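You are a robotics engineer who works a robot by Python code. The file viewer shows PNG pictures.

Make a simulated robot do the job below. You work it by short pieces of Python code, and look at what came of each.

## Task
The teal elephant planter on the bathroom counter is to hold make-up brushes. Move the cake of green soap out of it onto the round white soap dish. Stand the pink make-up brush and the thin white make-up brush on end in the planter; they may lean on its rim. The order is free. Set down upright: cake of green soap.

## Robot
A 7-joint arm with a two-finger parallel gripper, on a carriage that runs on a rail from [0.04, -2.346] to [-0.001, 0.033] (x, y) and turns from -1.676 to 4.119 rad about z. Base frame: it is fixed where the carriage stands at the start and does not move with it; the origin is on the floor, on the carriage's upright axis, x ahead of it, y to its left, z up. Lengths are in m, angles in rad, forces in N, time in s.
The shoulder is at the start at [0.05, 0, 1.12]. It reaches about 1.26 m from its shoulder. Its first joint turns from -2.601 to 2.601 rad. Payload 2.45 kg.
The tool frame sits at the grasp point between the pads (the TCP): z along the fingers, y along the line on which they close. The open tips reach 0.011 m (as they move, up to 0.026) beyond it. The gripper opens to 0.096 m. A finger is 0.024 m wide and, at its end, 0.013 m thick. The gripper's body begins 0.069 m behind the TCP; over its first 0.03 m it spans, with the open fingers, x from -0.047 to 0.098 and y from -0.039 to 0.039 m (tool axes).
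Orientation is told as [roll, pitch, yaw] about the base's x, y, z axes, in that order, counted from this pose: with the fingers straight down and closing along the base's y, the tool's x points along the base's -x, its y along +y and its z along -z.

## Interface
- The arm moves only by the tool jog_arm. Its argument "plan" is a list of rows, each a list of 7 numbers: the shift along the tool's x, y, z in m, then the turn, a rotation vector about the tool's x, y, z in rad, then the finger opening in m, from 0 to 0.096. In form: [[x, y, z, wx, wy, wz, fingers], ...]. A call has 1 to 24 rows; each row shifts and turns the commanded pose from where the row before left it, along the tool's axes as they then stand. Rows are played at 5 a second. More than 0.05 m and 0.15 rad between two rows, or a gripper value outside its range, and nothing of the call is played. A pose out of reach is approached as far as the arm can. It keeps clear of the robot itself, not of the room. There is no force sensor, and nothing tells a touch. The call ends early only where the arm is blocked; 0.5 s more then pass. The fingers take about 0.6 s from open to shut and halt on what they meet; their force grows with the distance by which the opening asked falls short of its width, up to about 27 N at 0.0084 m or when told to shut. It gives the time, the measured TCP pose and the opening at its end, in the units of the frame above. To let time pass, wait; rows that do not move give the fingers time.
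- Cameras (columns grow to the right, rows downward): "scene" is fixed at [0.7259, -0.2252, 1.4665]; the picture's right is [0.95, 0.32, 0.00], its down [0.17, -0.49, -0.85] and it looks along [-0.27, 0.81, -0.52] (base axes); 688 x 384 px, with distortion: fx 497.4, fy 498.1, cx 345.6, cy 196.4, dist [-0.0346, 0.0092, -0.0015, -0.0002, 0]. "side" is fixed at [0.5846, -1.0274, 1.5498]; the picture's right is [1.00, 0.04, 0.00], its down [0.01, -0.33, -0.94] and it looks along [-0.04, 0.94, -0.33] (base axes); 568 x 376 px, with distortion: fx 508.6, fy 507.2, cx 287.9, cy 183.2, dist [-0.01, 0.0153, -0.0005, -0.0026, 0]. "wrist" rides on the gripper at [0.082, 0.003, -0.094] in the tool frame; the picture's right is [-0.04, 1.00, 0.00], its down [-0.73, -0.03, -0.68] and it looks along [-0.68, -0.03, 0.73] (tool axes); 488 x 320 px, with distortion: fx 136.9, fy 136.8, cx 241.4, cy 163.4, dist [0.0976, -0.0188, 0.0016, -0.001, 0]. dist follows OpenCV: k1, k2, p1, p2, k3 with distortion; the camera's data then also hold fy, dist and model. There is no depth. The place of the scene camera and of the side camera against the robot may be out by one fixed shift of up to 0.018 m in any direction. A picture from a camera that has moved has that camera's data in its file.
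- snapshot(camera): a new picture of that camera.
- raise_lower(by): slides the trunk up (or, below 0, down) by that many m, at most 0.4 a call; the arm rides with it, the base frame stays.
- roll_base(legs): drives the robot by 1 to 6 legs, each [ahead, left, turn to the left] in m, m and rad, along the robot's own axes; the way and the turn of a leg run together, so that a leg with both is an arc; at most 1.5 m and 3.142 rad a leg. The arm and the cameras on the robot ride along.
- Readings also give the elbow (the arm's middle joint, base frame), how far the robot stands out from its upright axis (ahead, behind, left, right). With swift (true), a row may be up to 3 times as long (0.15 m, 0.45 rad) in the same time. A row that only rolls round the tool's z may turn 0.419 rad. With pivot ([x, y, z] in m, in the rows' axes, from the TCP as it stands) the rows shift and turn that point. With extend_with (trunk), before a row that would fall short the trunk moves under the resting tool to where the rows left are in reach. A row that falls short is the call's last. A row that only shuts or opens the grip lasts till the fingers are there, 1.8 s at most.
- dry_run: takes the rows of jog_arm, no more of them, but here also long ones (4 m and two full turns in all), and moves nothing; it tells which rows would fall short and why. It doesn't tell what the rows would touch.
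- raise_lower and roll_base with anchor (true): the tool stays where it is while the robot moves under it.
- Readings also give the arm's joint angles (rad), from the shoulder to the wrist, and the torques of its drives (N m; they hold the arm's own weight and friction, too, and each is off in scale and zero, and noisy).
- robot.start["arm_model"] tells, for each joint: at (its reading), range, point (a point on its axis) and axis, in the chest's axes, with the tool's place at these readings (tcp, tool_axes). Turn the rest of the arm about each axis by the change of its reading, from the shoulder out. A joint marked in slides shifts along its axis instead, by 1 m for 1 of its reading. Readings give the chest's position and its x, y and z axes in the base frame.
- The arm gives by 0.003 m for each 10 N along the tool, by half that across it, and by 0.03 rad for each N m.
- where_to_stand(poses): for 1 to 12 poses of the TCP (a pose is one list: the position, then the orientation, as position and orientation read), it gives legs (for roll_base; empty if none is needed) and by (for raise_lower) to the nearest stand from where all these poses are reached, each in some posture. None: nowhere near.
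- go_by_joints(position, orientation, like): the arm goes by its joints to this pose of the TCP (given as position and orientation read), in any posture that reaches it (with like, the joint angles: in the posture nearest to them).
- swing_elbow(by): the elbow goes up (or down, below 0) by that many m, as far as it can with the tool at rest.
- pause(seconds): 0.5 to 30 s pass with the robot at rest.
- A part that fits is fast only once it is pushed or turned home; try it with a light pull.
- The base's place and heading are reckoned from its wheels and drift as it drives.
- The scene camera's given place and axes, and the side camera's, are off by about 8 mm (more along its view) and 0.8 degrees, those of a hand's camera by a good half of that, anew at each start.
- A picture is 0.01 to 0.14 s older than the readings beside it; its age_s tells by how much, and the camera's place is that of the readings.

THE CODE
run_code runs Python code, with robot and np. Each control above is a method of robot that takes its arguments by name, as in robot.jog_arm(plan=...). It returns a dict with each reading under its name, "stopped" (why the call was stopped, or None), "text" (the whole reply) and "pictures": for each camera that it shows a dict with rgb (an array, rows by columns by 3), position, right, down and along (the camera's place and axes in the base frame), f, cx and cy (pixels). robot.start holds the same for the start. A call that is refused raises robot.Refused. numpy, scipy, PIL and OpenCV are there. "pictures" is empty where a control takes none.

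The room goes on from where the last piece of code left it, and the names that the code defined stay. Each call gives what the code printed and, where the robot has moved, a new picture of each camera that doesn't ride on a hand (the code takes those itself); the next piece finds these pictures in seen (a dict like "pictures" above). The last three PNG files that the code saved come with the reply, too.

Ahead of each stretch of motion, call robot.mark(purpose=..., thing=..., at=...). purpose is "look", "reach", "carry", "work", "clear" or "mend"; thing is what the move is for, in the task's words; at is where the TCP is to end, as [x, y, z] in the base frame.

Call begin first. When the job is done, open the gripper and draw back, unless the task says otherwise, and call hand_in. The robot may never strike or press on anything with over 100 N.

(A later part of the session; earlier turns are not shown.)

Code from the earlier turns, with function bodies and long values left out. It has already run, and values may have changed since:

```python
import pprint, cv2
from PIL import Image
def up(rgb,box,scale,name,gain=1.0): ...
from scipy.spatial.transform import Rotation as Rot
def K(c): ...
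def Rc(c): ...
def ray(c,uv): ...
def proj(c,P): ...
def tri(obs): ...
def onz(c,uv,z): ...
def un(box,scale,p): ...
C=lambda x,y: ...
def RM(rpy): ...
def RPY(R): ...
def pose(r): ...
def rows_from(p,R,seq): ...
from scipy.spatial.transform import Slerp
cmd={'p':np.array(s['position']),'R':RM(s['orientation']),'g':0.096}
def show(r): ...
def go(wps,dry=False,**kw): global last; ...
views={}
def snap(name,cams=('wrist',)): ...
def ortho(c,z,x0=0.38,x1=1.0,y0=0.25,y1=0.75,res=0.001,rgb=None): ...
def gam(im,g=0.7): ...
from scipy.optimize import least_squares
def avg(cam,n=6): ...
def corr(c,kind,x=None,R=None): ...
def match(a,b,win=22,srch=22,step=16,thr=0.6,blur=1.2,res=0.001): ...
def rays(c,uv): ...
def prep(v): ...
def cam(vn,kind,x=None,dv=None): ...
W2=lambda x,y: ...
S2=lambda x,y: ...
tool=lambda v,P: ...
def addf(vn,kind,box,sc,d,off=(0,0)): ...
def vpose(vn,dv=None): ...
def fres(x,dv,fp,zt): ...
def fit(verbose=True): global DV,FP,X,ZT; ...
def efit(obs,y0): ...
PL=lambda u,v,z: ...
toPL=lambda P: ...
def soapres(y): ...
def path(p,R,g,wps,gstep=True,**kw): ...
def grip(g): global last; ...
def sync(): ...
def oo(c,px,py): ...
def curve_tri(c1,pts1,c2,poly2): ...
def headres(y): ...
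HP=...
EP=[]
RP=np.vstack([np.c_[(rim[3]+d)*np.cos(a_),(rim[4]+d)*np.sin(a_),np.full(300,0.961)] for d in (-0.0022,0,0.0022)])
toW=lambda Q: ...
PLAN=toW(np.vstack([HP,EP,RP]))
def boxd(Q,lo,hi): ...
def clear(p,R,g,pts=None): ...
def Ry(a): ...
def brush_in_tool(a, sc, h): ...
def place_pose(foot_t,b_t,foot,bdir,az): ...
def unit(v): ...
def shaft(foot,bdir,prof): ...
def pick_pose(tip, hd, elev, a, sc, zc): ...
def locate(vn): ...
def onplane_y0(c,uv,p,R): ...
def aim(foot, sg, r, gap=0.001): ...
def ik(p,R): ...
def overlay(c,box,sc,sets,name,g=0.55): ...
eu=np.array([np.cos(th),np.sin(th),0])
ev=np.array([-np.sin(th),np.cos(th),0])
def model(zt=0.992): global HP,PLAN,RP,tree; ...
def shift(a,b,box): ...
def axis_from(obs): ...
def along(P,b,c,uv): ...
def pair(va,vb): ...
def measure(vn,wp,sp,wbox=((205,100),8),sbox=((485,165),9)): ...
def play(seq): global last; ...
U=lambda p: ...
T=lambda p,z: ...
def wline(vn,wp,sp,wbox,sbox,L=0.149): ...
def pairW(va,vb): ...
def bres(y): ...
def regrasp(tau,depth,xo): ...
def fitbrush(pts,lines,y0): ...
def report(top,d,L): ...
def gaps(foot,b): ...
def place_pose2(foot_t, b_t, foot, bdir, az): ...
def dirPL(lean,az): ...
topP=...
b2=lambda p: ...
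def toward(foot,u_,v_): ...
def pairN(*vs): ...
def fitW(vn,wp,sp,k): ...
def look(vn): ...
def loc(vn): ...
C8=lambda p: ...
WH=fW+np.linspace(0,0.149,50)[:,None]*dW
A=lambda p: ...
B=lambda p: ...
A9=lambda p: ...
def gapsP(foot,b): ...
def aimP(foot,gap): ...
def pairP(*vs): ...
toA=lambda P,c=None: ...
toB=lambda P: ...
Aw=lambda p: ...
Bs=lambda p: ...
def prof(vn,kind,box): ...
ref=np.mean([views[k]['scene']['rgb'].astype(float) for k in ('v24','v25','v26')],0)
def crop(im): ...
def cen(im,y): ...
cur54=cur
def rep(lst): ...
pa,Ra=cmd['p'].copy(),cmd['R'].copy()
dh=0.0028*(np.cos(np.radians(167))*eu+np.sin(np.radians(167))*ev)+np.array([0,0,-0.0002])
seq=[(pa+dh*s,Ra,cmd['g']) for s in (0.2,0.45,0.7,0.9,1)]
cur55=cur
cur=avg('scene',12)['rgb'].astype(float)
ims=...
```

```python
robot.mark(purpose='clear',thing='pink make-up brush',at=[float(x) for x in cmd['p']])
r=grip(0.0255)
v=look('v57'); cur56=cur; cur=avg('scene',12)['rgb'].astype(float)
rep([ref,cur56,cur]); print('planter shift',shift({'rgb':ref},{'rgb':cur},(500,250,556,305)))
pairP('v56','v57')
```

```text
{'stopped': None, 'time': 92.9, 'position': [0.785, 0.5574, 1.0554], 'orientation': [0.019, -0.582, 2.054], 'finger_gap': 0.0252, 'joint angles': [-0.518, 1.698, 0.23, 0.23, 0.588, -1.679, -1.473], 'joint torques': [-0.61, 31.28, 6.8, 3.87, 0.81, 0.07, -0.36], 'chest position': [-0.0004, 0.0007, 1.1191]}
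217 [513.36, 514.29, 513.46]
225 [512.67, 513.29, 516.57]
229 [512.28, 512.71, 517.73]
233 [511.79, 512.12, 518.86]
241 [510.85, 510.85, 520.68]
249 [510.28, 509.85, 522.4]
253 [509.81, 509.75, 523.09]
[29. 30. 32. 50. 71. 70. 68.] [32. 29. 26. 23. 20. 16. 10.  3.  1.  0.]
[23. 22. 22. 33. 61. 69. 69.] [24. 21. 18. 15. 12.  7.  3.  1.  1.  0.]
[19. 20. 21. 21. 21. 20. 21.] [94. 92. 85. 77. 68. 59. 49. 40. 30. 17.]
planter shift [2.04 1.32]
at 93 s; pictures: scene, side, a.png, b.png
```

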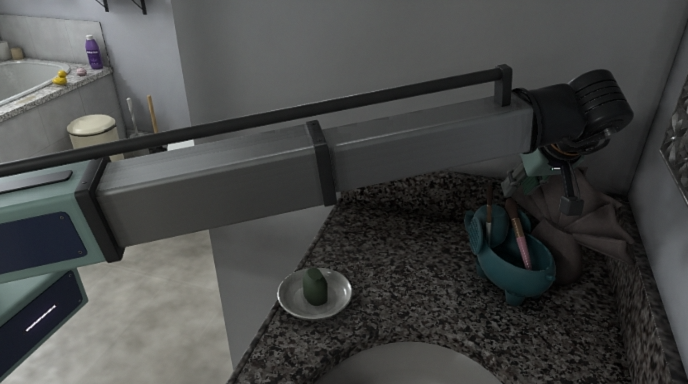

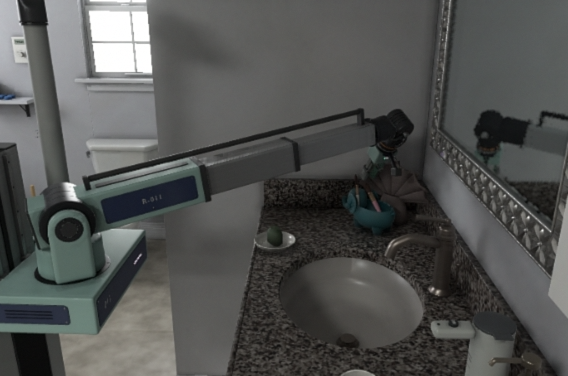

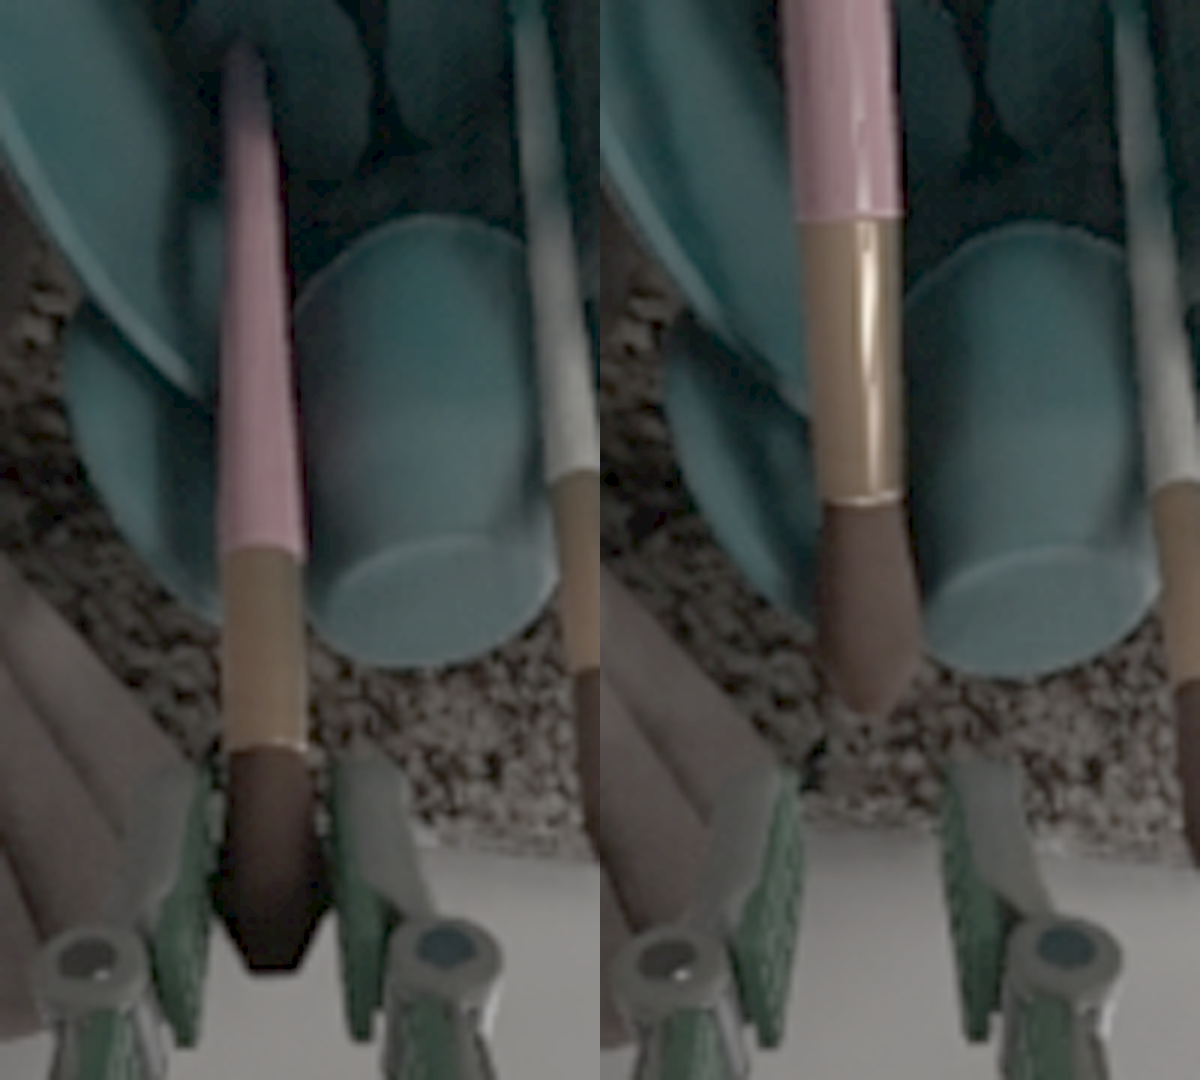

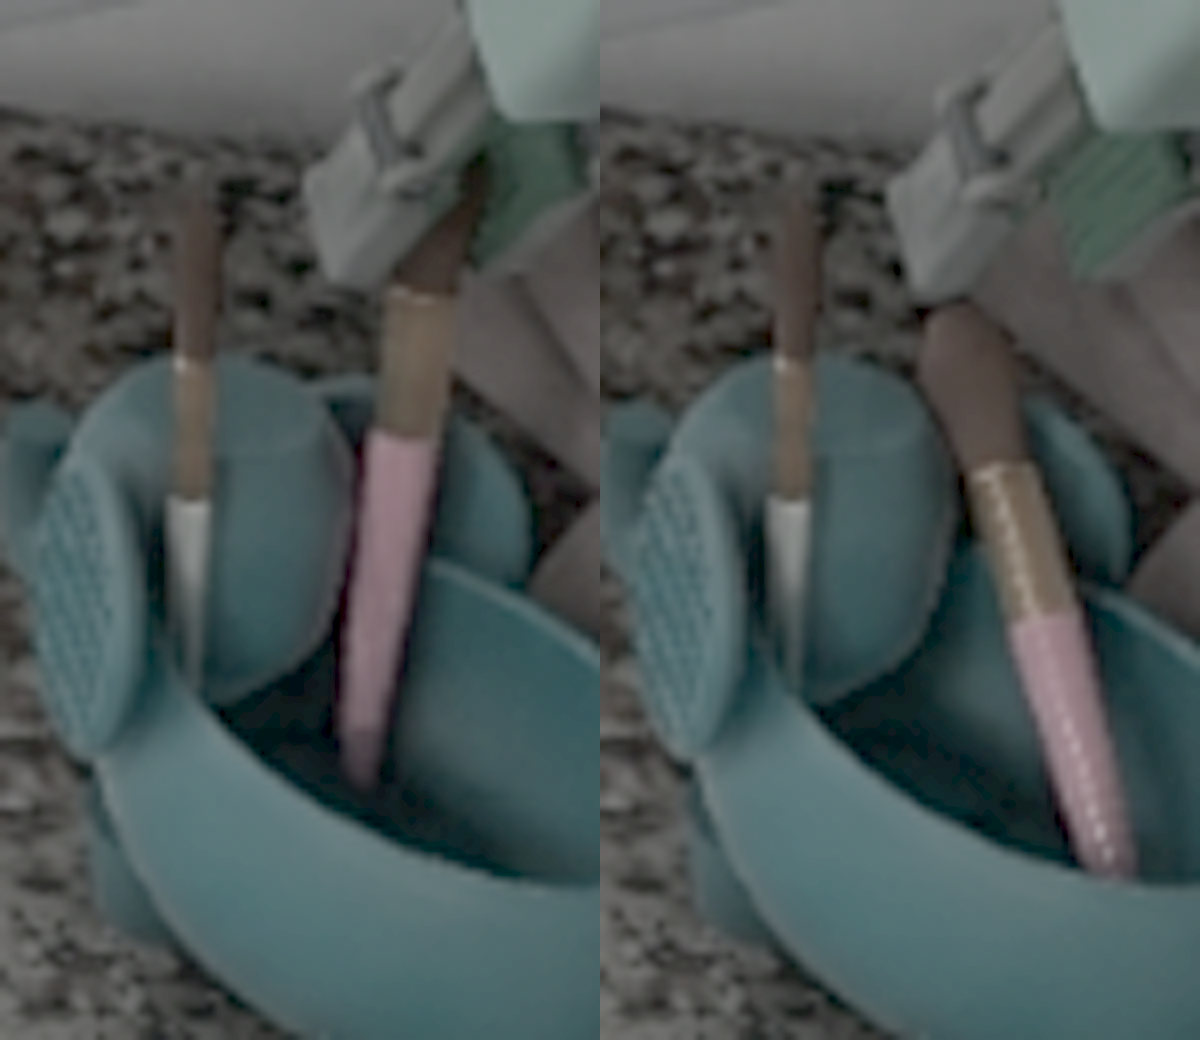

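```python
p57,R57=loc('v57')
v=views['v57']
Image.fromarray(gam(cv2.resize(v['wrist']['rgb'][0:190,150:330],None,fx=6,fy=6,interpolation=cv2.INTER_CUBIC),0.5)).save('a.png')
Image.fromarray(gam(cv2.resize(v['scene']['rgb'][160:310,455:585],None,fx=8,fy=8,interpolation=cv2.INTER_CUBIC),0.5)).save('b.png')
sd=avg('side',8); v['side']=sd
Image.fromarray(gam(cv2.resize(sd['rgb'][155:245,335:425],None,fx=12,fy=12,interpolation=cv2.INTER_CUBIC),0.5)).save('c.png')
cw,cs=cam('v57','wrist'),cam('v57','scene')
Aw=lambda p:(cw,un((195,10),6,p)); Bs=lambda p:(cs,un((465,160),8,p))
for a_,b_ in (((250,222),(444,621)),((261,503),(403,470)),((272,718),(352,306))): q,e=tri([Aw(a_),Bs(b_)]); print(toPL(q),e)
t,d=fitbrush([(0.073,Aw((250,226)),.5),(0.0395,Aw((261,503)),.5),(0,Aw((272,718)),1),(0.073,Bs((444,619)),.5),(0.0395,Bs((403,468)),.5),(0,Bs((352,306)),1)],[(Aw((238,20)),.5),(Bs((503,860)),.5)],np.r_[topP,0.9,2.07])
fP1=report(t,d,0.162); dP1=d; print(gapsP(fP1,dP1))
print('planter',shift({'rgb':ref},{'rgb':cur},(495,272,556,305)))
```

```text
75 matches
located [-0.0002 -0.0011 -0.0014  0.0022  0.0027  0.0009] 0.0915322689371294
[-0.0104  0.0161  0.9684] [0.0007, 0.0007]
[-0.0378  0.0239  0.9872] [0.0012, 0.0012]
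[-0.0715  0.0332  1.0074] [0.0011, 0.0011]
[-0.2  0.7  0.3  1.  -0.1  1.3 -0.   1.9  0.3  2.8  0.8  0.6  0.5 -0.9]
top [-0.0686  0.0324  1.0094] foot [ 0.0582 -0.0021  0.9147] lean 54.3 dir 165.0
   head 0.011 at s 0.134
   rim 0.0232 at s 0.107
   ear 0.0107 at s 0.145
[0.00119184 0.01436429 0.00627045]
planter [-0.   0.1]
at 93 s; pictures: a.png, b.png, c.png
```

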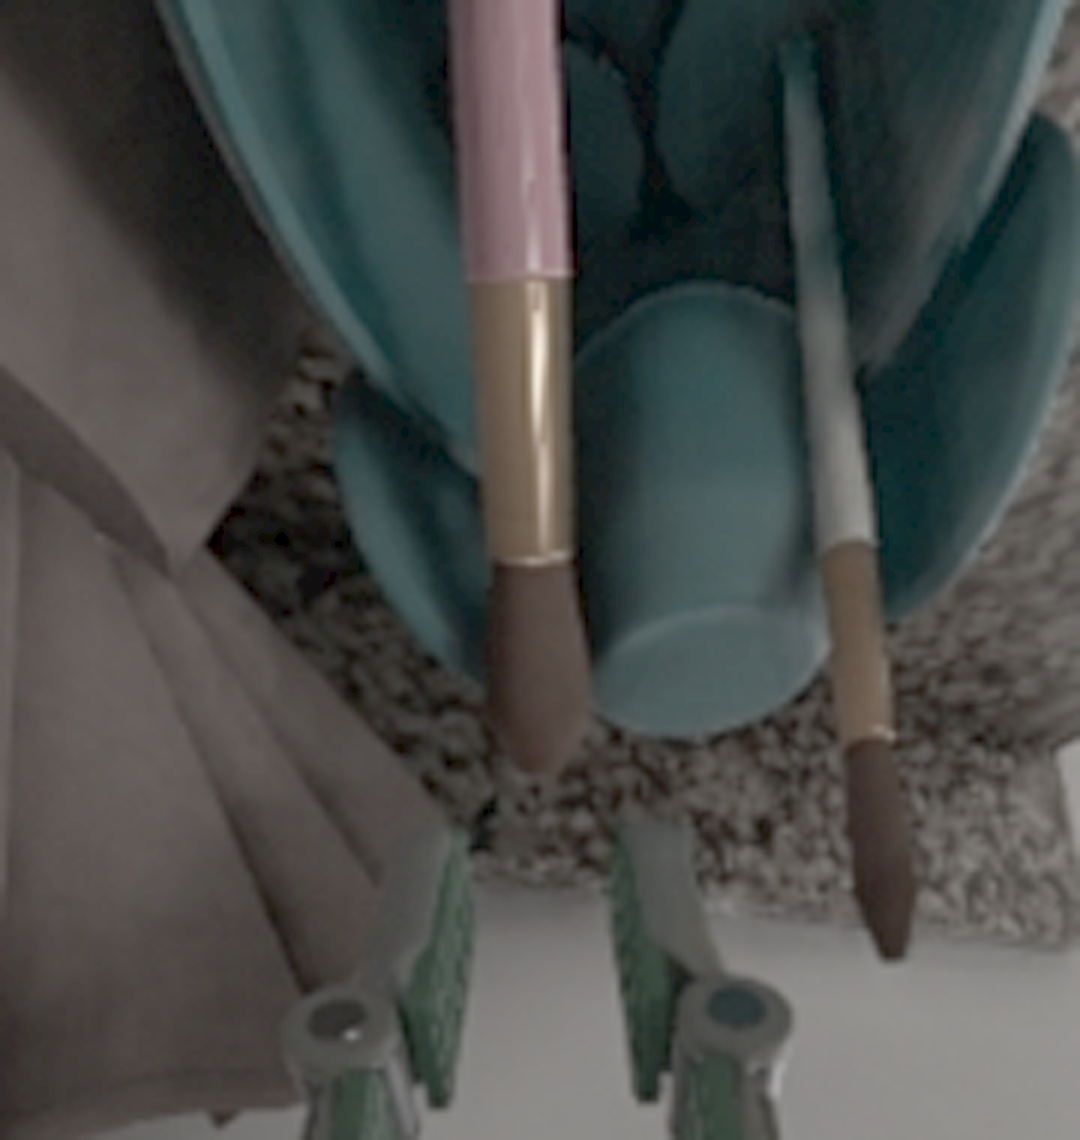

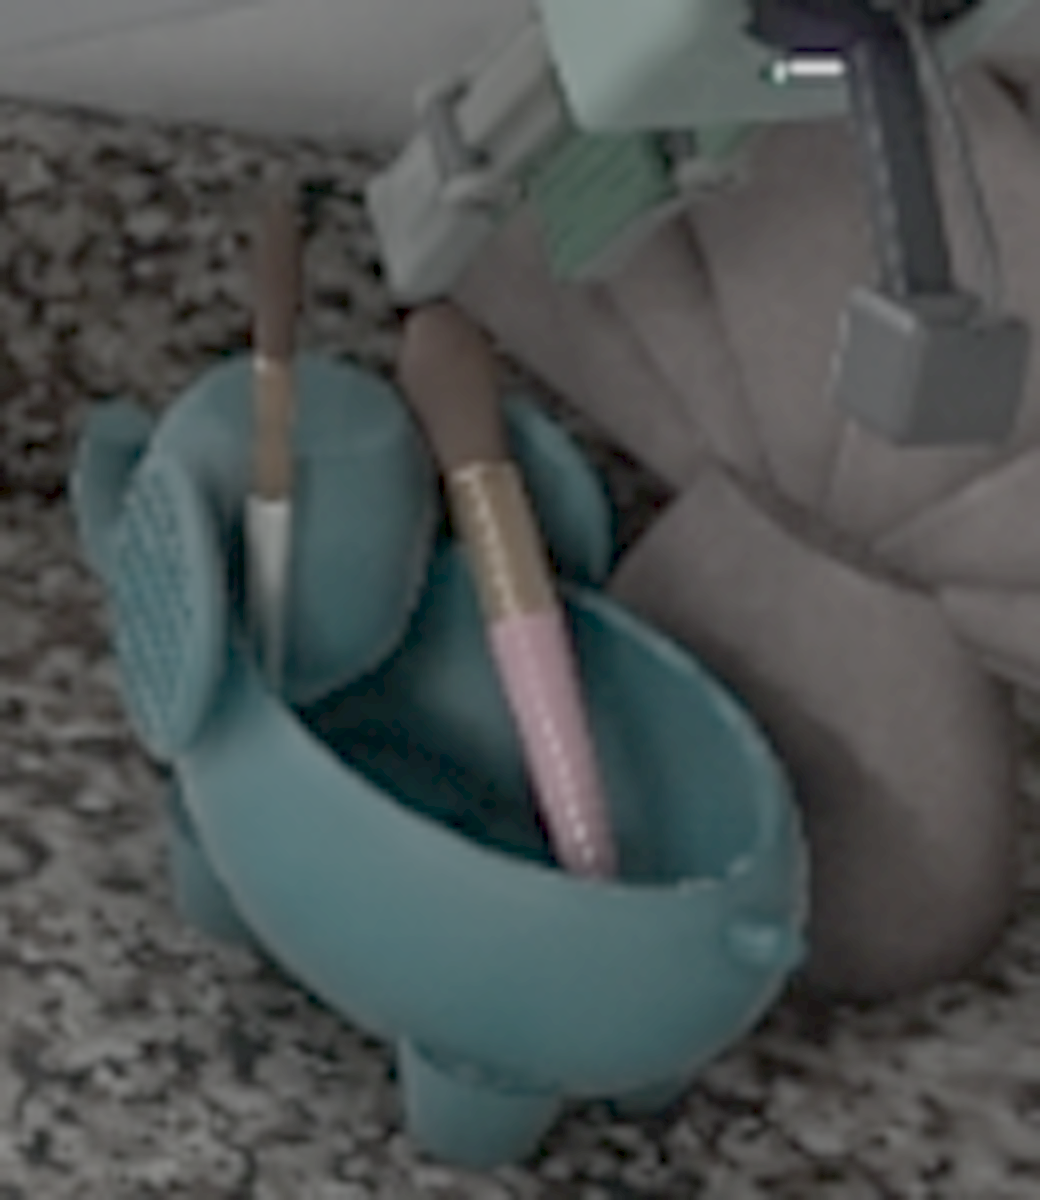

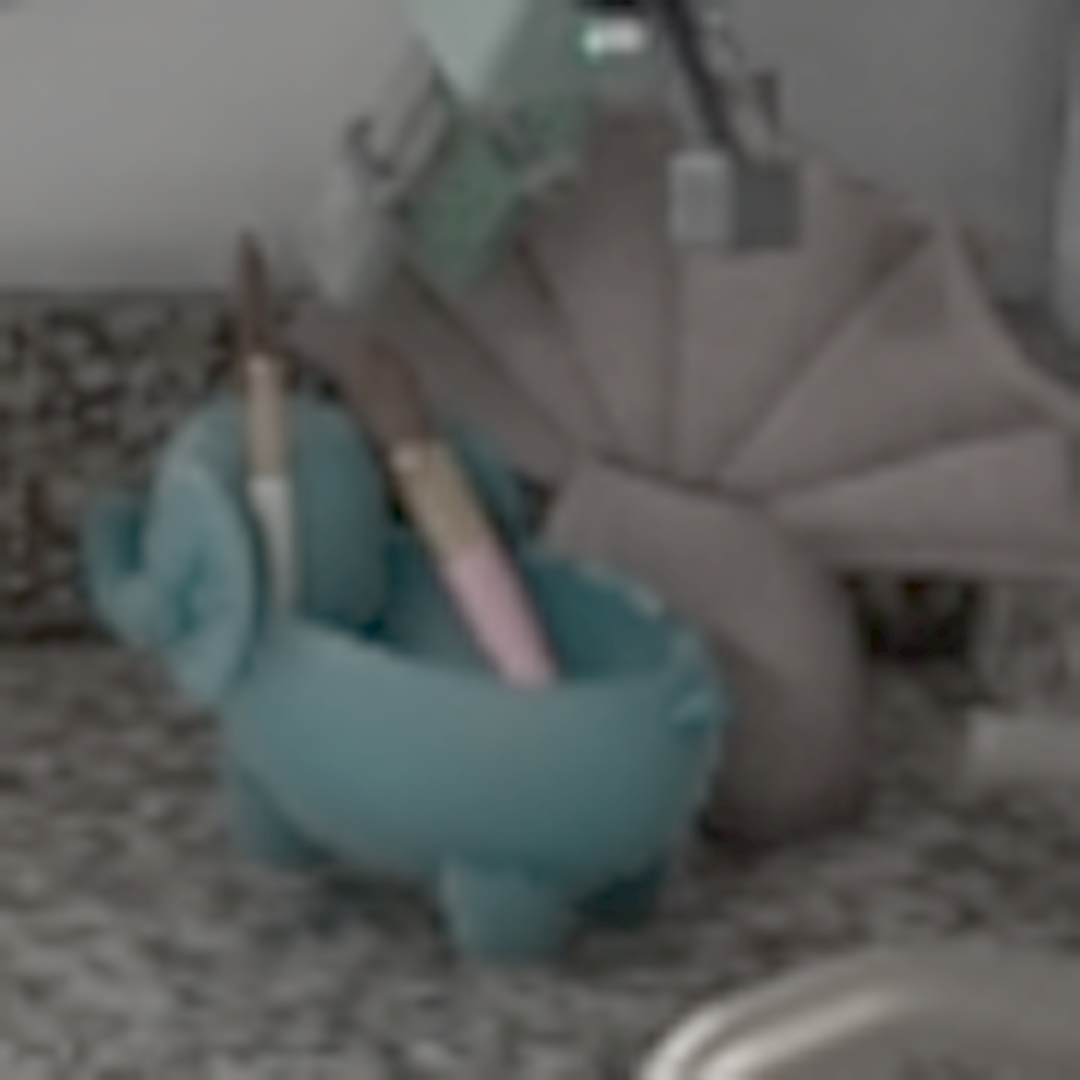

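```python
Image.fromarray(gam(cv2.resize(views['v57']['wrist']['rgb'][0:70,190:290],None,fx=8,fy=8,interpolation=cv2.INTER_CUBIC),0.5)).save('a.png')
# the mean of the two fits
top1=(fP1+0.162*dP1+PL(-0.0715,0.0332,1.0074))/2; f0_=PL(-0.0104,0.0161,0.9684); dP1=unit(unit(top1-f0_)+dP1); fP1=top1-0.162*dP1
print(toPL(fP1),toPL(top1),np.degrees(np.arccos(dP1[2])),[toPL(fP1+s*dP1) for s in (0.142,)])
hP=unit(dP1*[1,1,0]); yv=np.cross([0,0,-1.],-hP)
def Rtilt(a):
    z=np.sin(a)*hP+np.array([0,0,-np.cos(a)]); return np.c_[np.cross(yv,z),yv,z]
for s in (0.142,0.092):
  for a in (0,15,25,33,45):
    Rk=Rtilt(np.radians(a)); c=fP1+s*dP1
    print(s,a,[[float(clear(c-Rk@np.array([x,0,0.0255-dep]),Rk,0.027 if s>0.1 else 0.021)[0]) for dep in (0.004,0.006,0.008,0.010)] for x in (-0.004,0,0.004)])
print(toPL(PLAN).shape if False else PLAN.shape, np.array(EP).shape, HP.shape)
```

```text
[ 0.059  -0.0028  0.9171] [-0.0701  0.0328  1.0084] 55.70896127410403 [array([-0.0541,  0.0284,  0.9971])]
0.142 0 [[0.0, 0.0, 0.0, 0.0], [0.0, 0.0, 0.0, 0.0], [0.0, 0.0, 0.0, 0.0]]
0.142 15 [[0.0, 0.0, 0.0, 0.0], [0.0, 0.0, 0.0, 0.0], [0.0, 0.0, 0.0, 0.0]]
0.142 25 [[0.0, 0.0, 0.0, 0.0], [0.0, 0.0, 0.0, 0.0], [0.0, 0.0, 0.0, 0.0]]
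0.142 33 [[0.0, 0.0, 0.0, 0.0], [0.0, 0.0, 0.0, 0.0], [0.0, 0.0, 0.0, 0.0]]
0.142 45 [[0.0, 0.0, 0.0, 0.0], [0.0, 0.0, 0.0, 0.0], [0.0, 0.0, 0.0, 0.0]]
0.092 0 [[0.0019, 0.0, 0.0, 0.0], [0.0019, 0.0, 0.0, 0.0], [0.0002, 0.0, 0.0, 0.0]]
0.092 15 [[0.0025, 0.0009, 0.0, 0.0], [0.0025, 0.0009, 0.0, 0.0], [0.0001, 0.0, 0.0, 0.0]]
0.092 25 [[0.0024, 0.001, 0.0, 0.0], [0.0024, 0.001, 0.0, 0.0], [0.0008, 0.0, 0.0, 0.0]]
0.092 33 [[0.0021, 0.001, 0.0, 0.0], [0.0021, 0.001, 0.0, 0.0], [0.0016, 0.0003, 0.0, 0.0]]
0.092 45 [[0.0018, 0.0008, 0.0, 0.0], [0.0018, 0.0008, 0.0, 0.0], [0.0018, 0.0008, 0.0, 0.0]]
(10920, 3) (1620, 3) (8400, 3)
at 93 s; pictures: a.png
```

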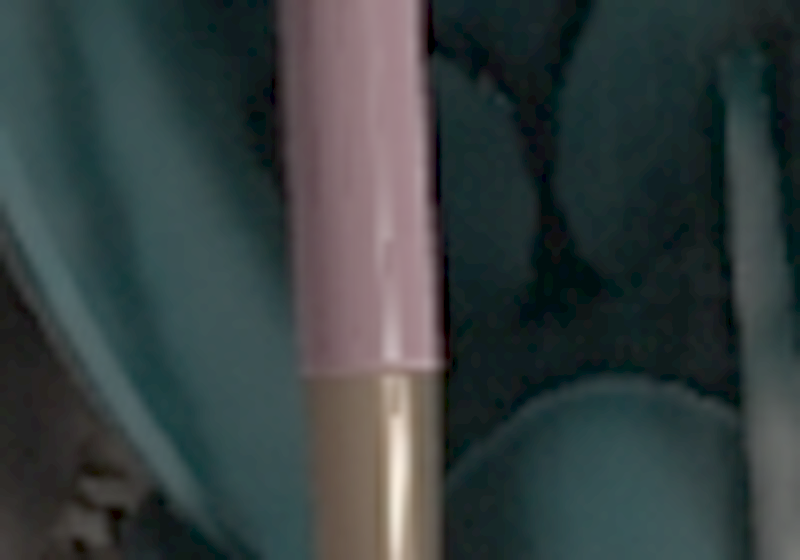

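```python
def sideplot(hw0,hw1,name,fingers=()):
    sc=7000; im=np.full((760,1150,3),255,np.uint8)
    O=fP1+0.142*dP1; cvec=-yv if (yv@ev)<0 else yv
    def px(P): P=np.atleast_2d(P); return np.c_[(-(P-O)@hP+0.04)*sc,(1.02-P[:,2])*sc].astype(int)
    cc=(PLAN-O)@cvec
    for m,col in (((cc>hw0)&(cc<hw1),(220,0,0)),((cc<-hw0)&(cc>-hw1),(0,0,220))):
        for q in px(PLAN[m]): cv2.circle(im,tuple(map(int,q)),2,col,-1)
    for s in np.arange(0,0.1621,0.002):
        r=0.0037+0.0068*s/0.142 if s<0.142 else 0.0105-(s-0.142)*0.35
        cv2.circle(im,tuple(map(int,px(fP1+s*dP1)[0])),int(r*sc),(255,180,200),-1)
    for s in np.arange(0.06,0.1621,0.01):
        q=tuple(map(int,px(fP1+s*dP1)[0])); cv2.circle(im,q,3,(0,0,0),-1); cv2.putText(im,'%d'%round(s*1000),(q[0]+5,q[1]),0,0.5,(0,0,0),1)
    for m,col in (((cc>hw0)&(cc<hw1),(220,0,0)),((cc<-hw0)&(cc>-hw1),(0,0,220))):
        for q in px(PLAN[m]): cv2.circle(im,tuple(map(int,q)),1,col,-1)
    for p,R in fingers:
        cv2.polylines(im,[px(p+np.array([[-0.012,0,-0.02],[-0.012,0,0.0255],[0.012,0,0.0255],[0.012,0,-0.02]])@R.T).reshape(-1,1,2).astype(np.int32)],False,(0,150,0),2)
    Image.fromarray(im).save(name)
sideplot(0.0095,0.026,'a.png')
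im=cv2.resize(gam(views['v57']['scene']['rgb'][185:265,480:550],0.5),None,fx=14,fy=14,interpolation=cv2.INTER_CUBIC)
cs=cam('v57','scene')
for pts,col in ((toW(np.array(EP)),(255,255,0)),(toW(RP),(255,0,0))):
    for q in (proj(cs,pts[::3])-[480,185]+0.5)*14: cv2.circle(im,(int(q[0]),int(q[1])),1,col,-1)
Image.fromarray(im).save('b.png')
im=cv2.resize(gam(views['v51']['wrist']['rgb'][50:170,180:300],0.5),None,fx=9,fy=9,interpolation=cv2.INTER_CUBIC)
cw1=cam('v51','wrist')
for pts,col in ((toW(np.array(EP)),(255,255,0)),(toW(RP),(255,0,0))):
    for q in (proj(cw1,pts[::3])-[180,50]+0.5)*9: cv2.circle(im,(int(q[0]),int(q[1])),1,col,-1)
Image.fromarray(im).save('c.png')
```

```text
at 93 s; pictures: a.png, b.png, c.png
```

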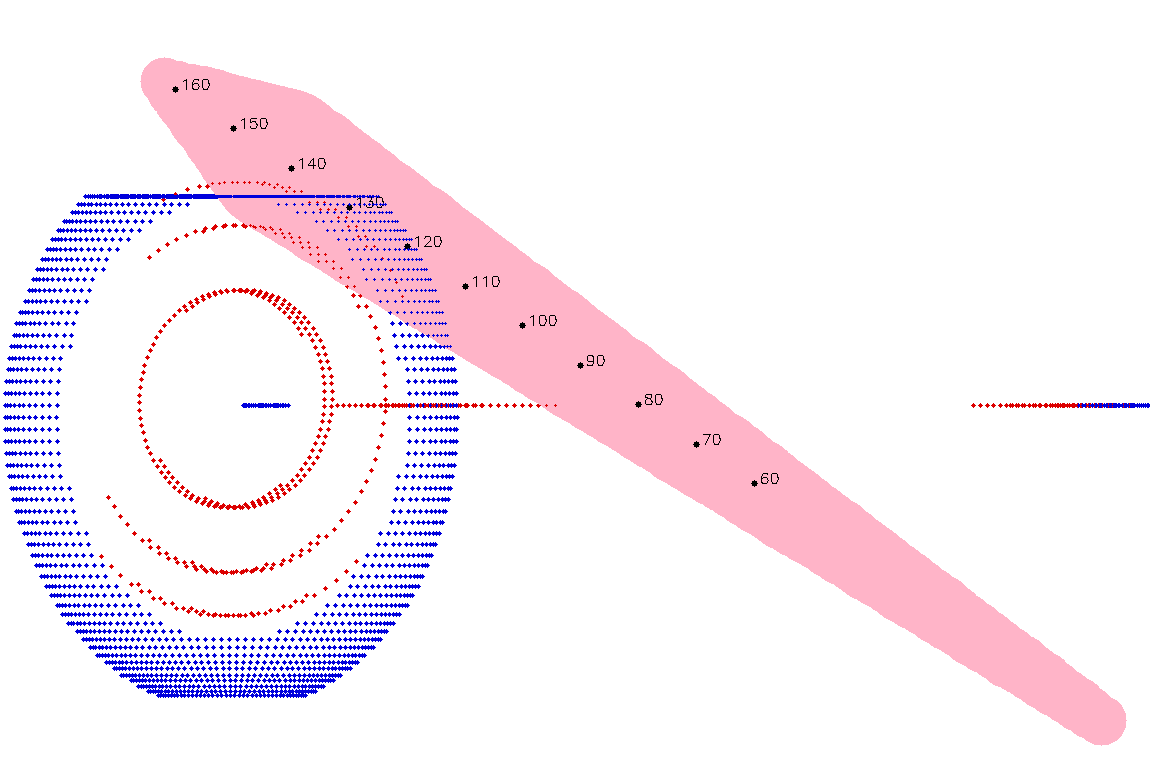

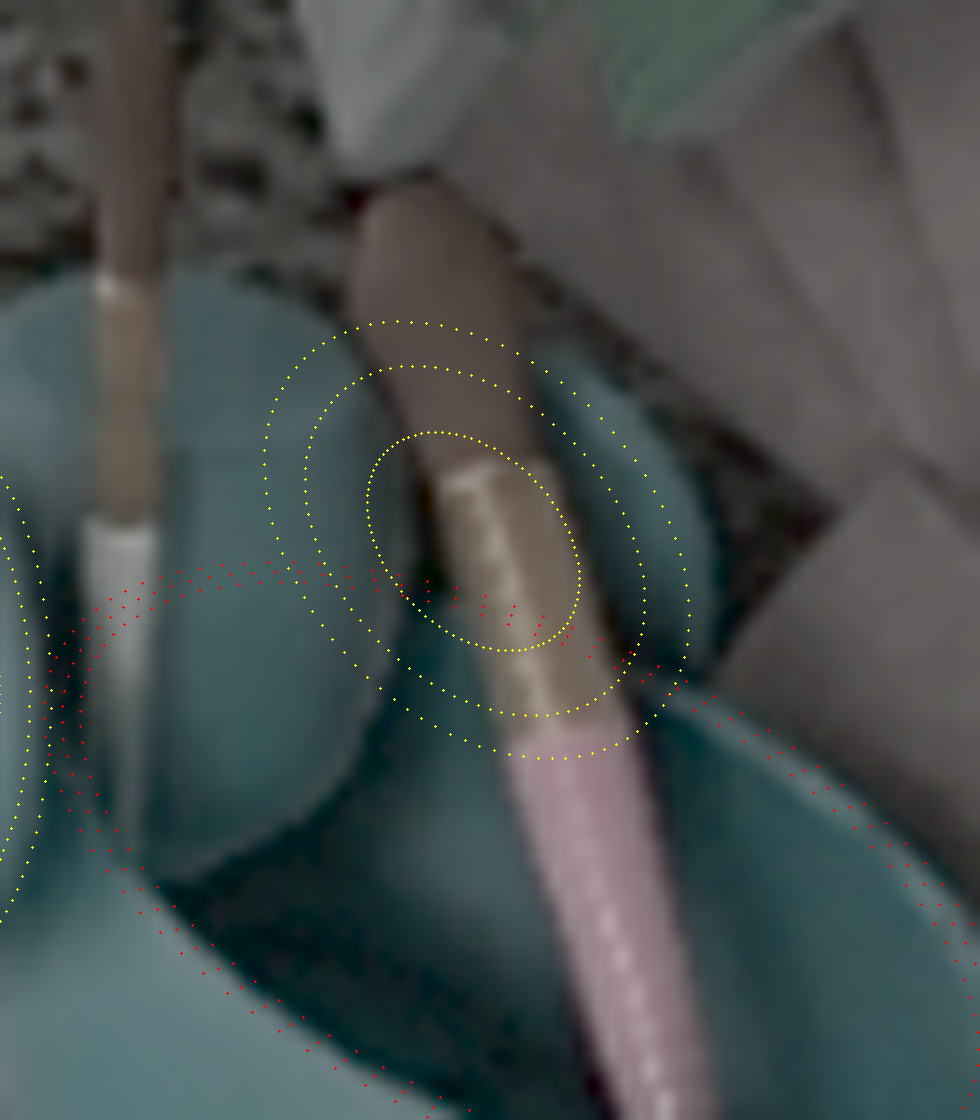

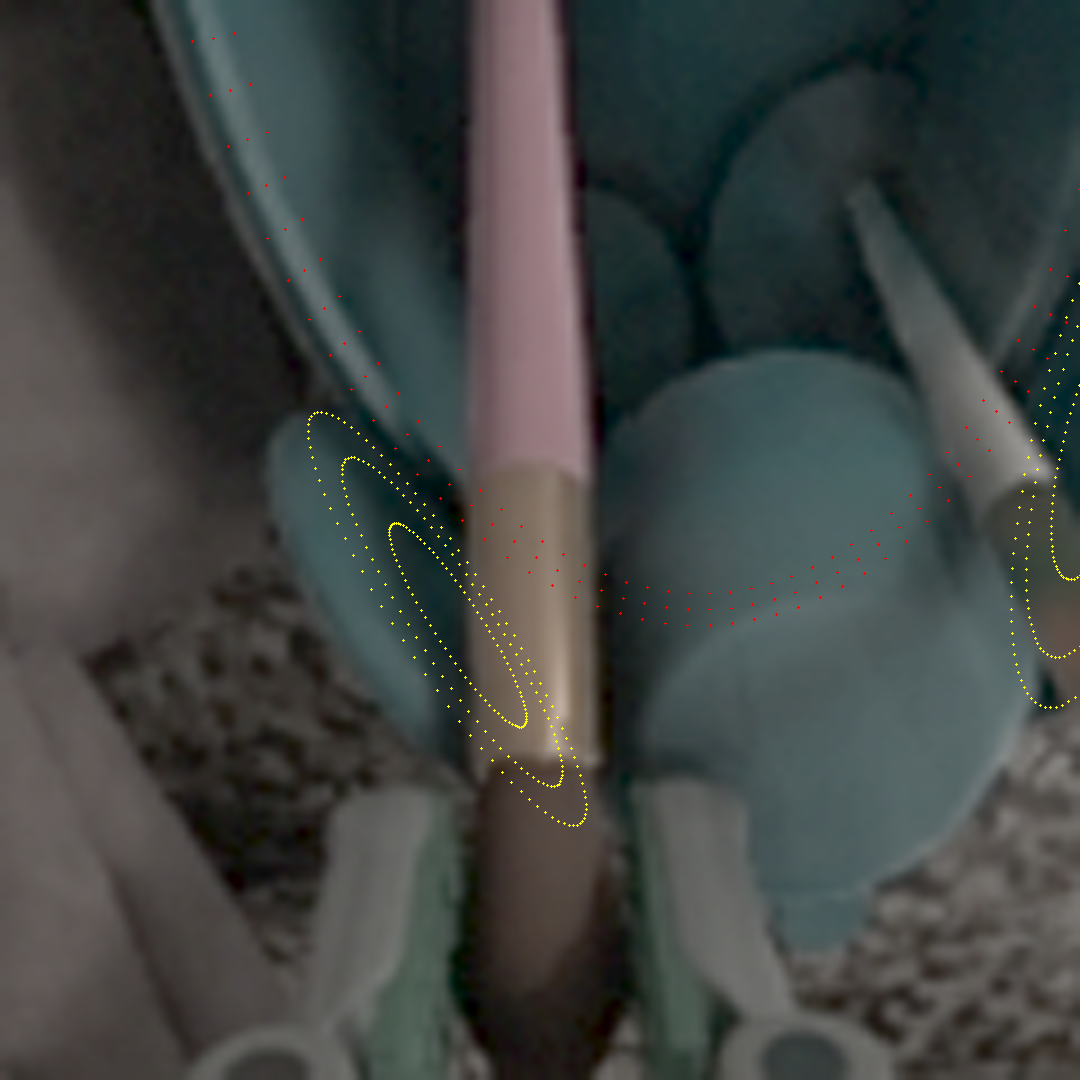

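```python
cP=fP1+0.146*dP1; Rg=Rtilt(0.0)
pg=cP+0.003*hP+np.array([0,0,0.0215]); print(toPL(cP),pg,RPY(Rg))
pa,Ra=cmd['p'].copy(),cmd['R'].copy()
pre=pg+np.array([0,0,0.016])+np.array([0.001,0.0005,0])
seq=path(pa,Ra,0.0255,[((pa+pre)/2+np.array([0,0,0.004]),Slerp([0,1],Rot.from_matrix([Ra,Rg]))(0.6).as_matrix(),0.031),(pre,Rg,0.031)],n=9)
PINK1=fP1+np.linspace(0,0.162,60)[:,None]*dP1
print([(float(clear(p,R,g)[0]),float(clear(p,R,g,WH)[0]),float(clear(p,R,g,PINK1)[0])) for p,R,g in seq])
robot.mark(purpose='mend',thing='pink make-up brush',at=[float(x) for x in pre])
r=play(seq)
v=look('v58'); p58,R58=loc('v58'); print(p58,p58-cmd['p'])
Image.fromarray(gam(cv2.resize(v['wrist']['rgb'][90:180,195:295],None,fx=11,fy=11,interpolation=cv2.INTER_CUBIC),0.5)).save('a.png')
Image.fromarray(gam(cv2.resize(v['scene']['rgb'][170:250,470:550],None,fx=13,fy=13,interpolation=cv2.INTER_CUBIC),0.5)).save('b.png')
Image.fromarray(gam(cv2.resize(v['wrist']['rgb'][0:180,160:320],None,fx=6,fy=6,interpolation=cv2.INTER_CUBIC),0.5)).save('c.png')
```

```text
[-0.0573  0.0293  0.9994] [0.77634051 0.56989246 1.0208694 ] [0.         0.         2.04518916]
[(0.0351, 0.0252, 0.031), (0.0345, 0.0246, 0.0303), (0.0334, 0.0236, 0.0288), (0.032, 0.0224, 0.0266), (0.0303, 0.0213, 0.0242), (0.0279, 0.0202, 0.0212), (0.0234, 0.0193, 0.0174), (0.0188, 0.0187, 0.015), (0.0164, 0.0185, 0.0145)]
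{'stopped': None, 'time': 95.2, 'position': [0.7754, 0.5681, 1.0355], 'orientation': [-0.001, -0.002, 2.05], 'finger_gap': 0.0311, 'joint angles': [-0.663, 1.714, 0.236, 0.236, 0.002, -1.71, -1.384], 'joint torques': [-0.69, 30.67, 6.78, 4.78, 0.0, 0.17, -0.24], 'chest position': [-0.0003, 0.0007, 1.1192]}
err [-0.0019 -0.0023 -0.0014]
179 matches
located [ 0.0003  0.0004  0.0008  0.0024 -0.0011  0.0001] 0.05810220827822121
[0.77631587 0.56935074 1.03666711] [-0.00102463 -0.00104172 -0.0002023 ]
at 95 s; pictures: scene, side, a.png, b.png, c.png
```

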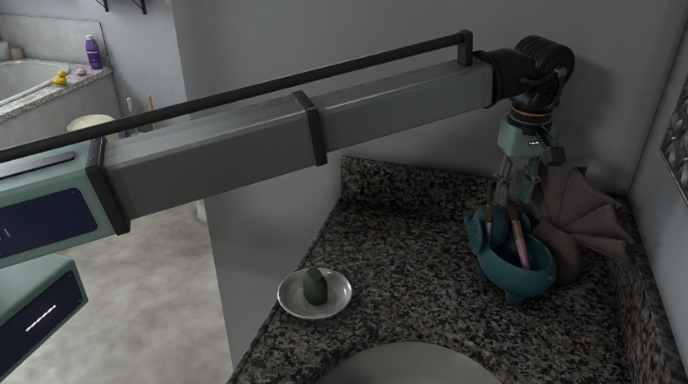

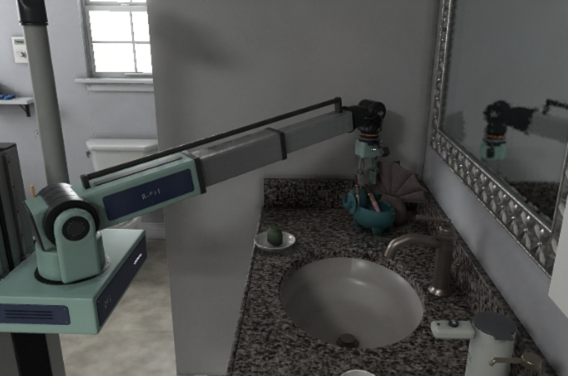

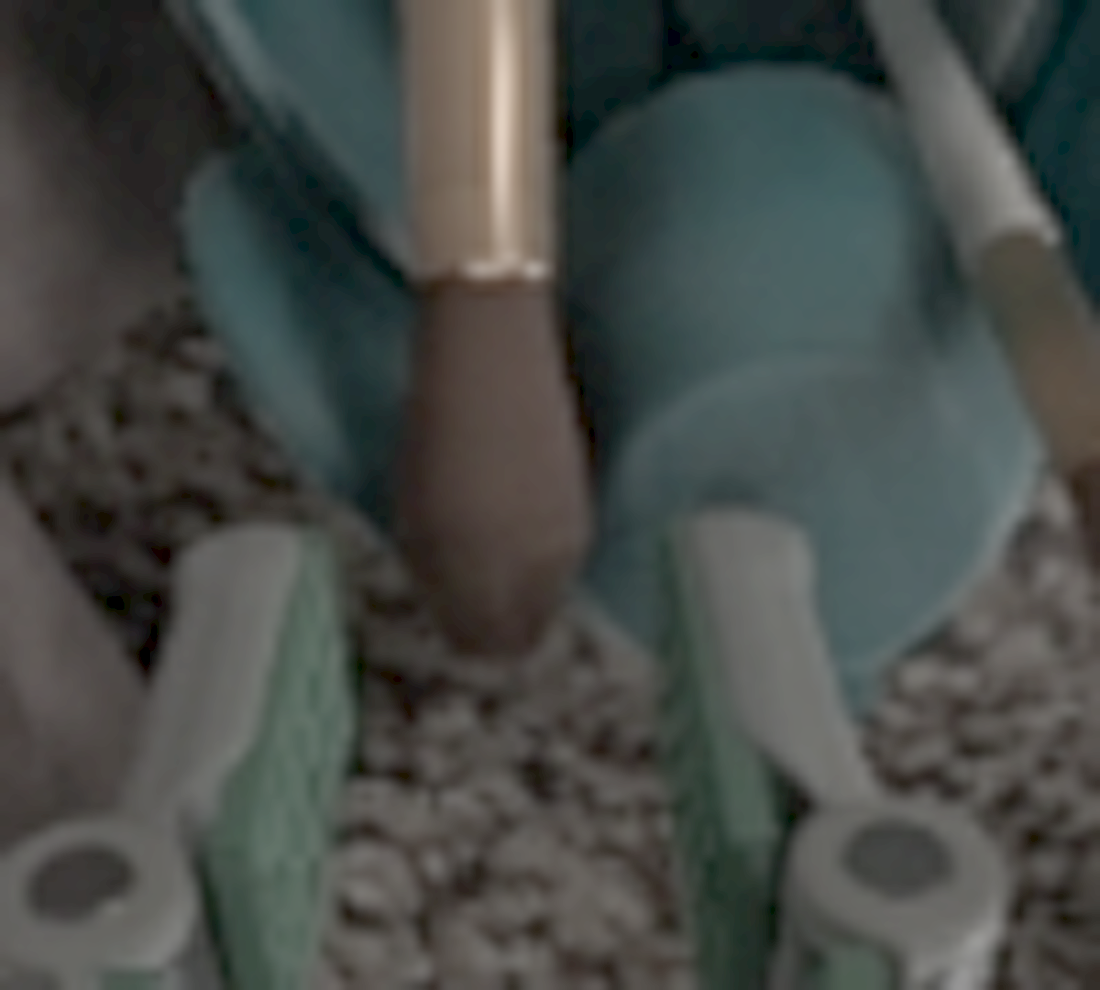

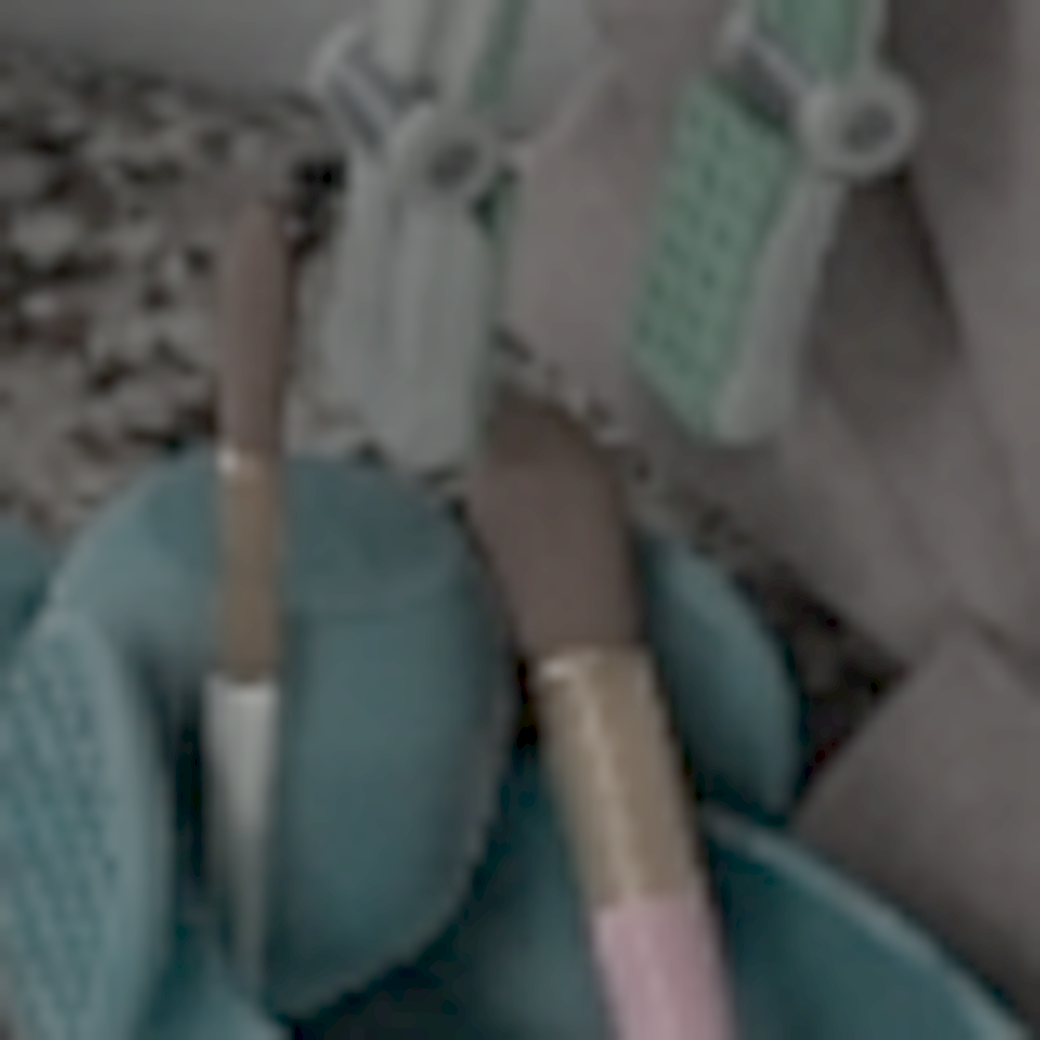

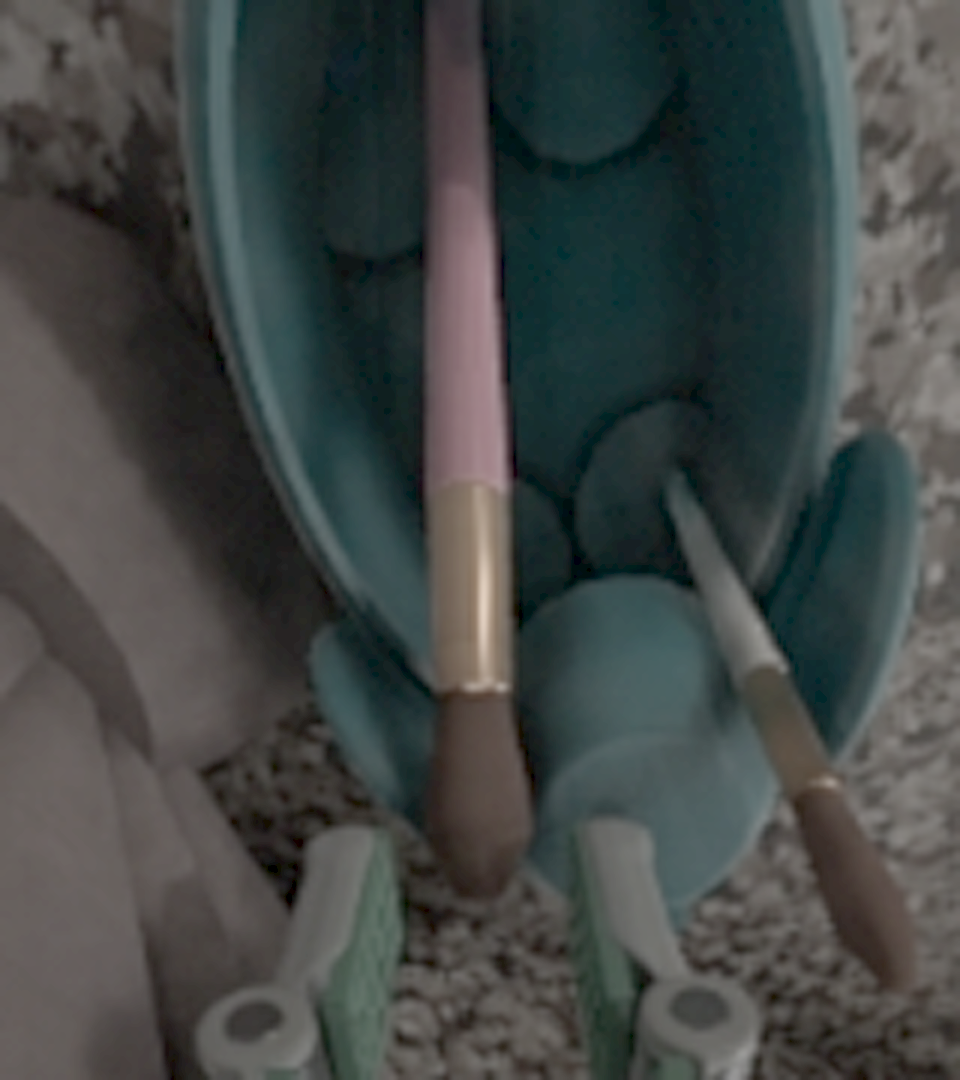

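```python
c58,c57,c51,c49,cs=cam('v58','wrist'),cam('v57','wrist'),cam('v51','wrist'),cam('v49','wrist'),cam('v58','scene')
a58=lambda p:(c58,un((195,90),11,p)); b58=lambda p:(c58,un((160,0),6,p)); a57=lambda p:(c57,un((150,0),6,p)); sc_=lambda p:(cs,un((470,170),13,p)); a51=lambda p:(c51,un((160,20),6,p)); a49=lambda p:(c49,un((160,50),6,p))
res={}
for nm,obs in (('f0',[b58((470,486)),a57((519,280)),sc_((652,898))]),('f1',[a58((483,281)),a57((531,563)),sc_((598,650))]),('wide',[a58((493,528)),a57((540,690))]),('tip',[a58((493,655)),a57((540,775)),sc_((522,402))])):
    q,e=tri(obs); res[nm]=q; print(nm,toPL(q),e,'tool',(R58.T@(q-p58)).round(4))
# top disc of the elephant's head: rear edge in four views
edge=[a58((810,358)),a58((700,385)),a58((625,455)),a58((900,365)),a57((760,608)),a57((680,622)),a57((615,660)),a51((680,577)),a51((600,608)),a51((555,665)),a49((630,303)),a49((570,330)),a49((535,380)),sc_((350,608)),sc_((420,590)),sc_((455,555)),sc_((300,458)),sc_((160,510))]
def rs(y): return [np.linalg.norm((onz(c,uv,y[3])-PL(y[0],y[1],y[3]))[:2])-y[2] for c,uv in edge]
o=least_squares(rs,[-0.069,0,0.02,0.992],x_scale=0.01); print('disc',o.x.round(4),(np.array(o.fun)*1000).round(1))
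print('fingers',[((proj(c58,p58+R58@np.array([x,y,0.0245]))[0]-[195,90]+0.5)*11).round(0) for y in (-0.01555,0.01555) for x in (0.012,-0.012)])
```

```text
f0 [-0.0108  0.0162  0.966 ] [0.0005, 0.0005, 0.0005] tool [0.0512 0.0004 0.0705]
f1 [-0.0363  0.0238  0.987 ] [0.0001, 0.0001, 0.0001] tool [ 0.0245 -0.0003  0.0496]
wide [-0.0586  0.0295  0.995 ] [0.0004, 0.0004] tool [0.0014 0.     0.0417]
tip [-0.0661  0.0318  1.0075] [0.0005, 0.0009, 0.0007] tool [-0.0065 -0.0003  0.0292]
disc [-6.97e-02  1.00e-04  1.92e-02  9.92e-01] [ 0.1  0.5  0.7  1.1  1.1 -1.6 -1.2  0.2 -0.7  0.1  0.1  0.   0.8 -1.
 -0.6  1.   0.  -0.6]
fingers [array([326., 536.]), array([354., 733.]), array([659., 524.]), array([652., 724.])]
at 95 s; pictures: none, as the robot has not moved
```

```python
def edges_mid(c,P,n,half=14,ch=lambda im:im[...,0]-0.9*im[...,1]):
    return None
def fitS(rings,tips,lines,y0,extra=None):
    def unpack(y): return y[:3],np.array([np.sin(y[3])*np.cos(y[4]),np.sin(y[3])*np.sin(y[4]),np.cos(y[3])])
    def rs(y):
        top,d=unpack(y); out=[]
        for s_,r_,(cc,uv) in rings:
            P=top-s_*d; w=np.array(cc['position'])-P; w=unit(w-(w@d)*d); out+=list((proj(cc,P+r_*w)[0]-uv)/0.4)
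        for (cc,uv) in tips:
            w=np.array(cc['position'])-top; sg=-np.sign(w@d); w=unit(w-(w@d)*d); out+=list((proj(cc,top+sg*0.0035*w)[0]-uv)/0.7)
        for (cc,uv) in lines:
            q=proj(cc,[top-0.02*d,top-0.12*d]); n=unit([q[1,1]-q[0,1],q[0,0]-q[1,0]]); out.append(n@(np.array(uv)-q[0])/0.35)
        return np.array(out)
    o=least_squares(rs,y0,x_scale=0.01); top,d=unpack(o.x); print(o.fun.round(1)); print('sd',np.sqrt(np.diag(np.linalg.inv(o.jac.T@o.jac))).round(4))
    print('top',toPL(top),'foot',toPL(top-0.162*d),'wide',toPL(top-0.016*d),'lean',np.degrees(o.x[3]).round(1),gapsP(top-0.162*d,d).round(4)); return top,d
B6=lambda p:(cam('v49','scene'),un((450,150),6,p)); s57=lambda p:(cam('v57','scene'),un((455,160),8,p))
print('earlier seat'); tE_,dE_=fitS([(0.073,0.0075,a49((472,238))),(0.0395,0.0075,a49((476,402))),(0.073,0.0075,a51((474,491))),(0.0395,0.0075,a51((479,688))),(0.073,0.0075,B6((391,452))),(0.0395,0.0075,B6((373,336))),(0.073,0.0075,C8((465,480)))],[a49((484,588)),B6((351,210))],[a51((458,60)),a51((466,250)),B6((427,690)),C8((330,285)),B6((361,280))],np.r_[topP,0.7,2.07])
print('now'); tN,dN=fitS([(0.073,0.0075,b58((470,480))),(0.0395,0.0075,a58((483,279))),(0.073,0.0075,a57((519,277))),(0.0395,0.0075,a57((531,562))),(0.073,0.0075,sc_((652,900))),(0.0395,0.0075,sc_((598,650)))],[a58((493,660)),a57((540,778)),sc_((520,395))],[b58((454,40)),b58((462,250)),a57((506,30)),s57((584,850)),sc_((552,520))],np.r_[top1,0.9,2.05])
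print('wide in tool',(R58.T@(tN-0.016*dN-p58)).round(4))
for s in (0.012,0.016,0.02): print(s,((proj(c58,tN-s*dN)[0]-[195,90]+0.5)*11).round(0),((proj(c57,tN-s*dN)[0]-[150,0]+0.5)*6).round(0))
```

```text
earlier seat
[-1.2 -1.6 -0.9 -2.7 -0.6  0.8 -0.3  0.1 -1.5 -0.9 -2.1 -0.3 -0.5  0.
 -1.1  2.6 -1.4 -1.5  0.7 -0.4 -0.6  0.7  1.2]
sd [0.0003 0.0006 0.0008 0.01   0.0057]
top [-0.0857  0.0375  1.0288] foot [0.0177 0.0125 0.9065] wide [-0.0754  0.035   1.0167] lean 41.0 [-0.0011  0.0038 -0.0026]
now
[-1.4 -1.8 -0.3 -1.7 -0.9  0.  -1.   1.1 -0.8 -1.8 -3.   0.4 -0.1  2.1
 -0.8 -0.3 -1.1 -0.6  0.2 -0.8  0.3  1.6  1.2]
sd [0.0003 0.0005 0.0007 0.0133 0.0042]
top [-0.0699  0.0336  1.0048] foot [ 0.0589 -0.0028  0.9135] wide [-0.0572  0.03    0.9958] lean 55.7 [-0.0006  0.0112  0.0056]
wide in tool [ 0.0026 -0.0008  0.0409]
0.012 [490. 561.] [535. 711.]
0.016 [489. 522.] [534. 691.]
0.02 [488. 483.] [533. 669.]
at 95 s; pictures: none, as the robot has not moved
```

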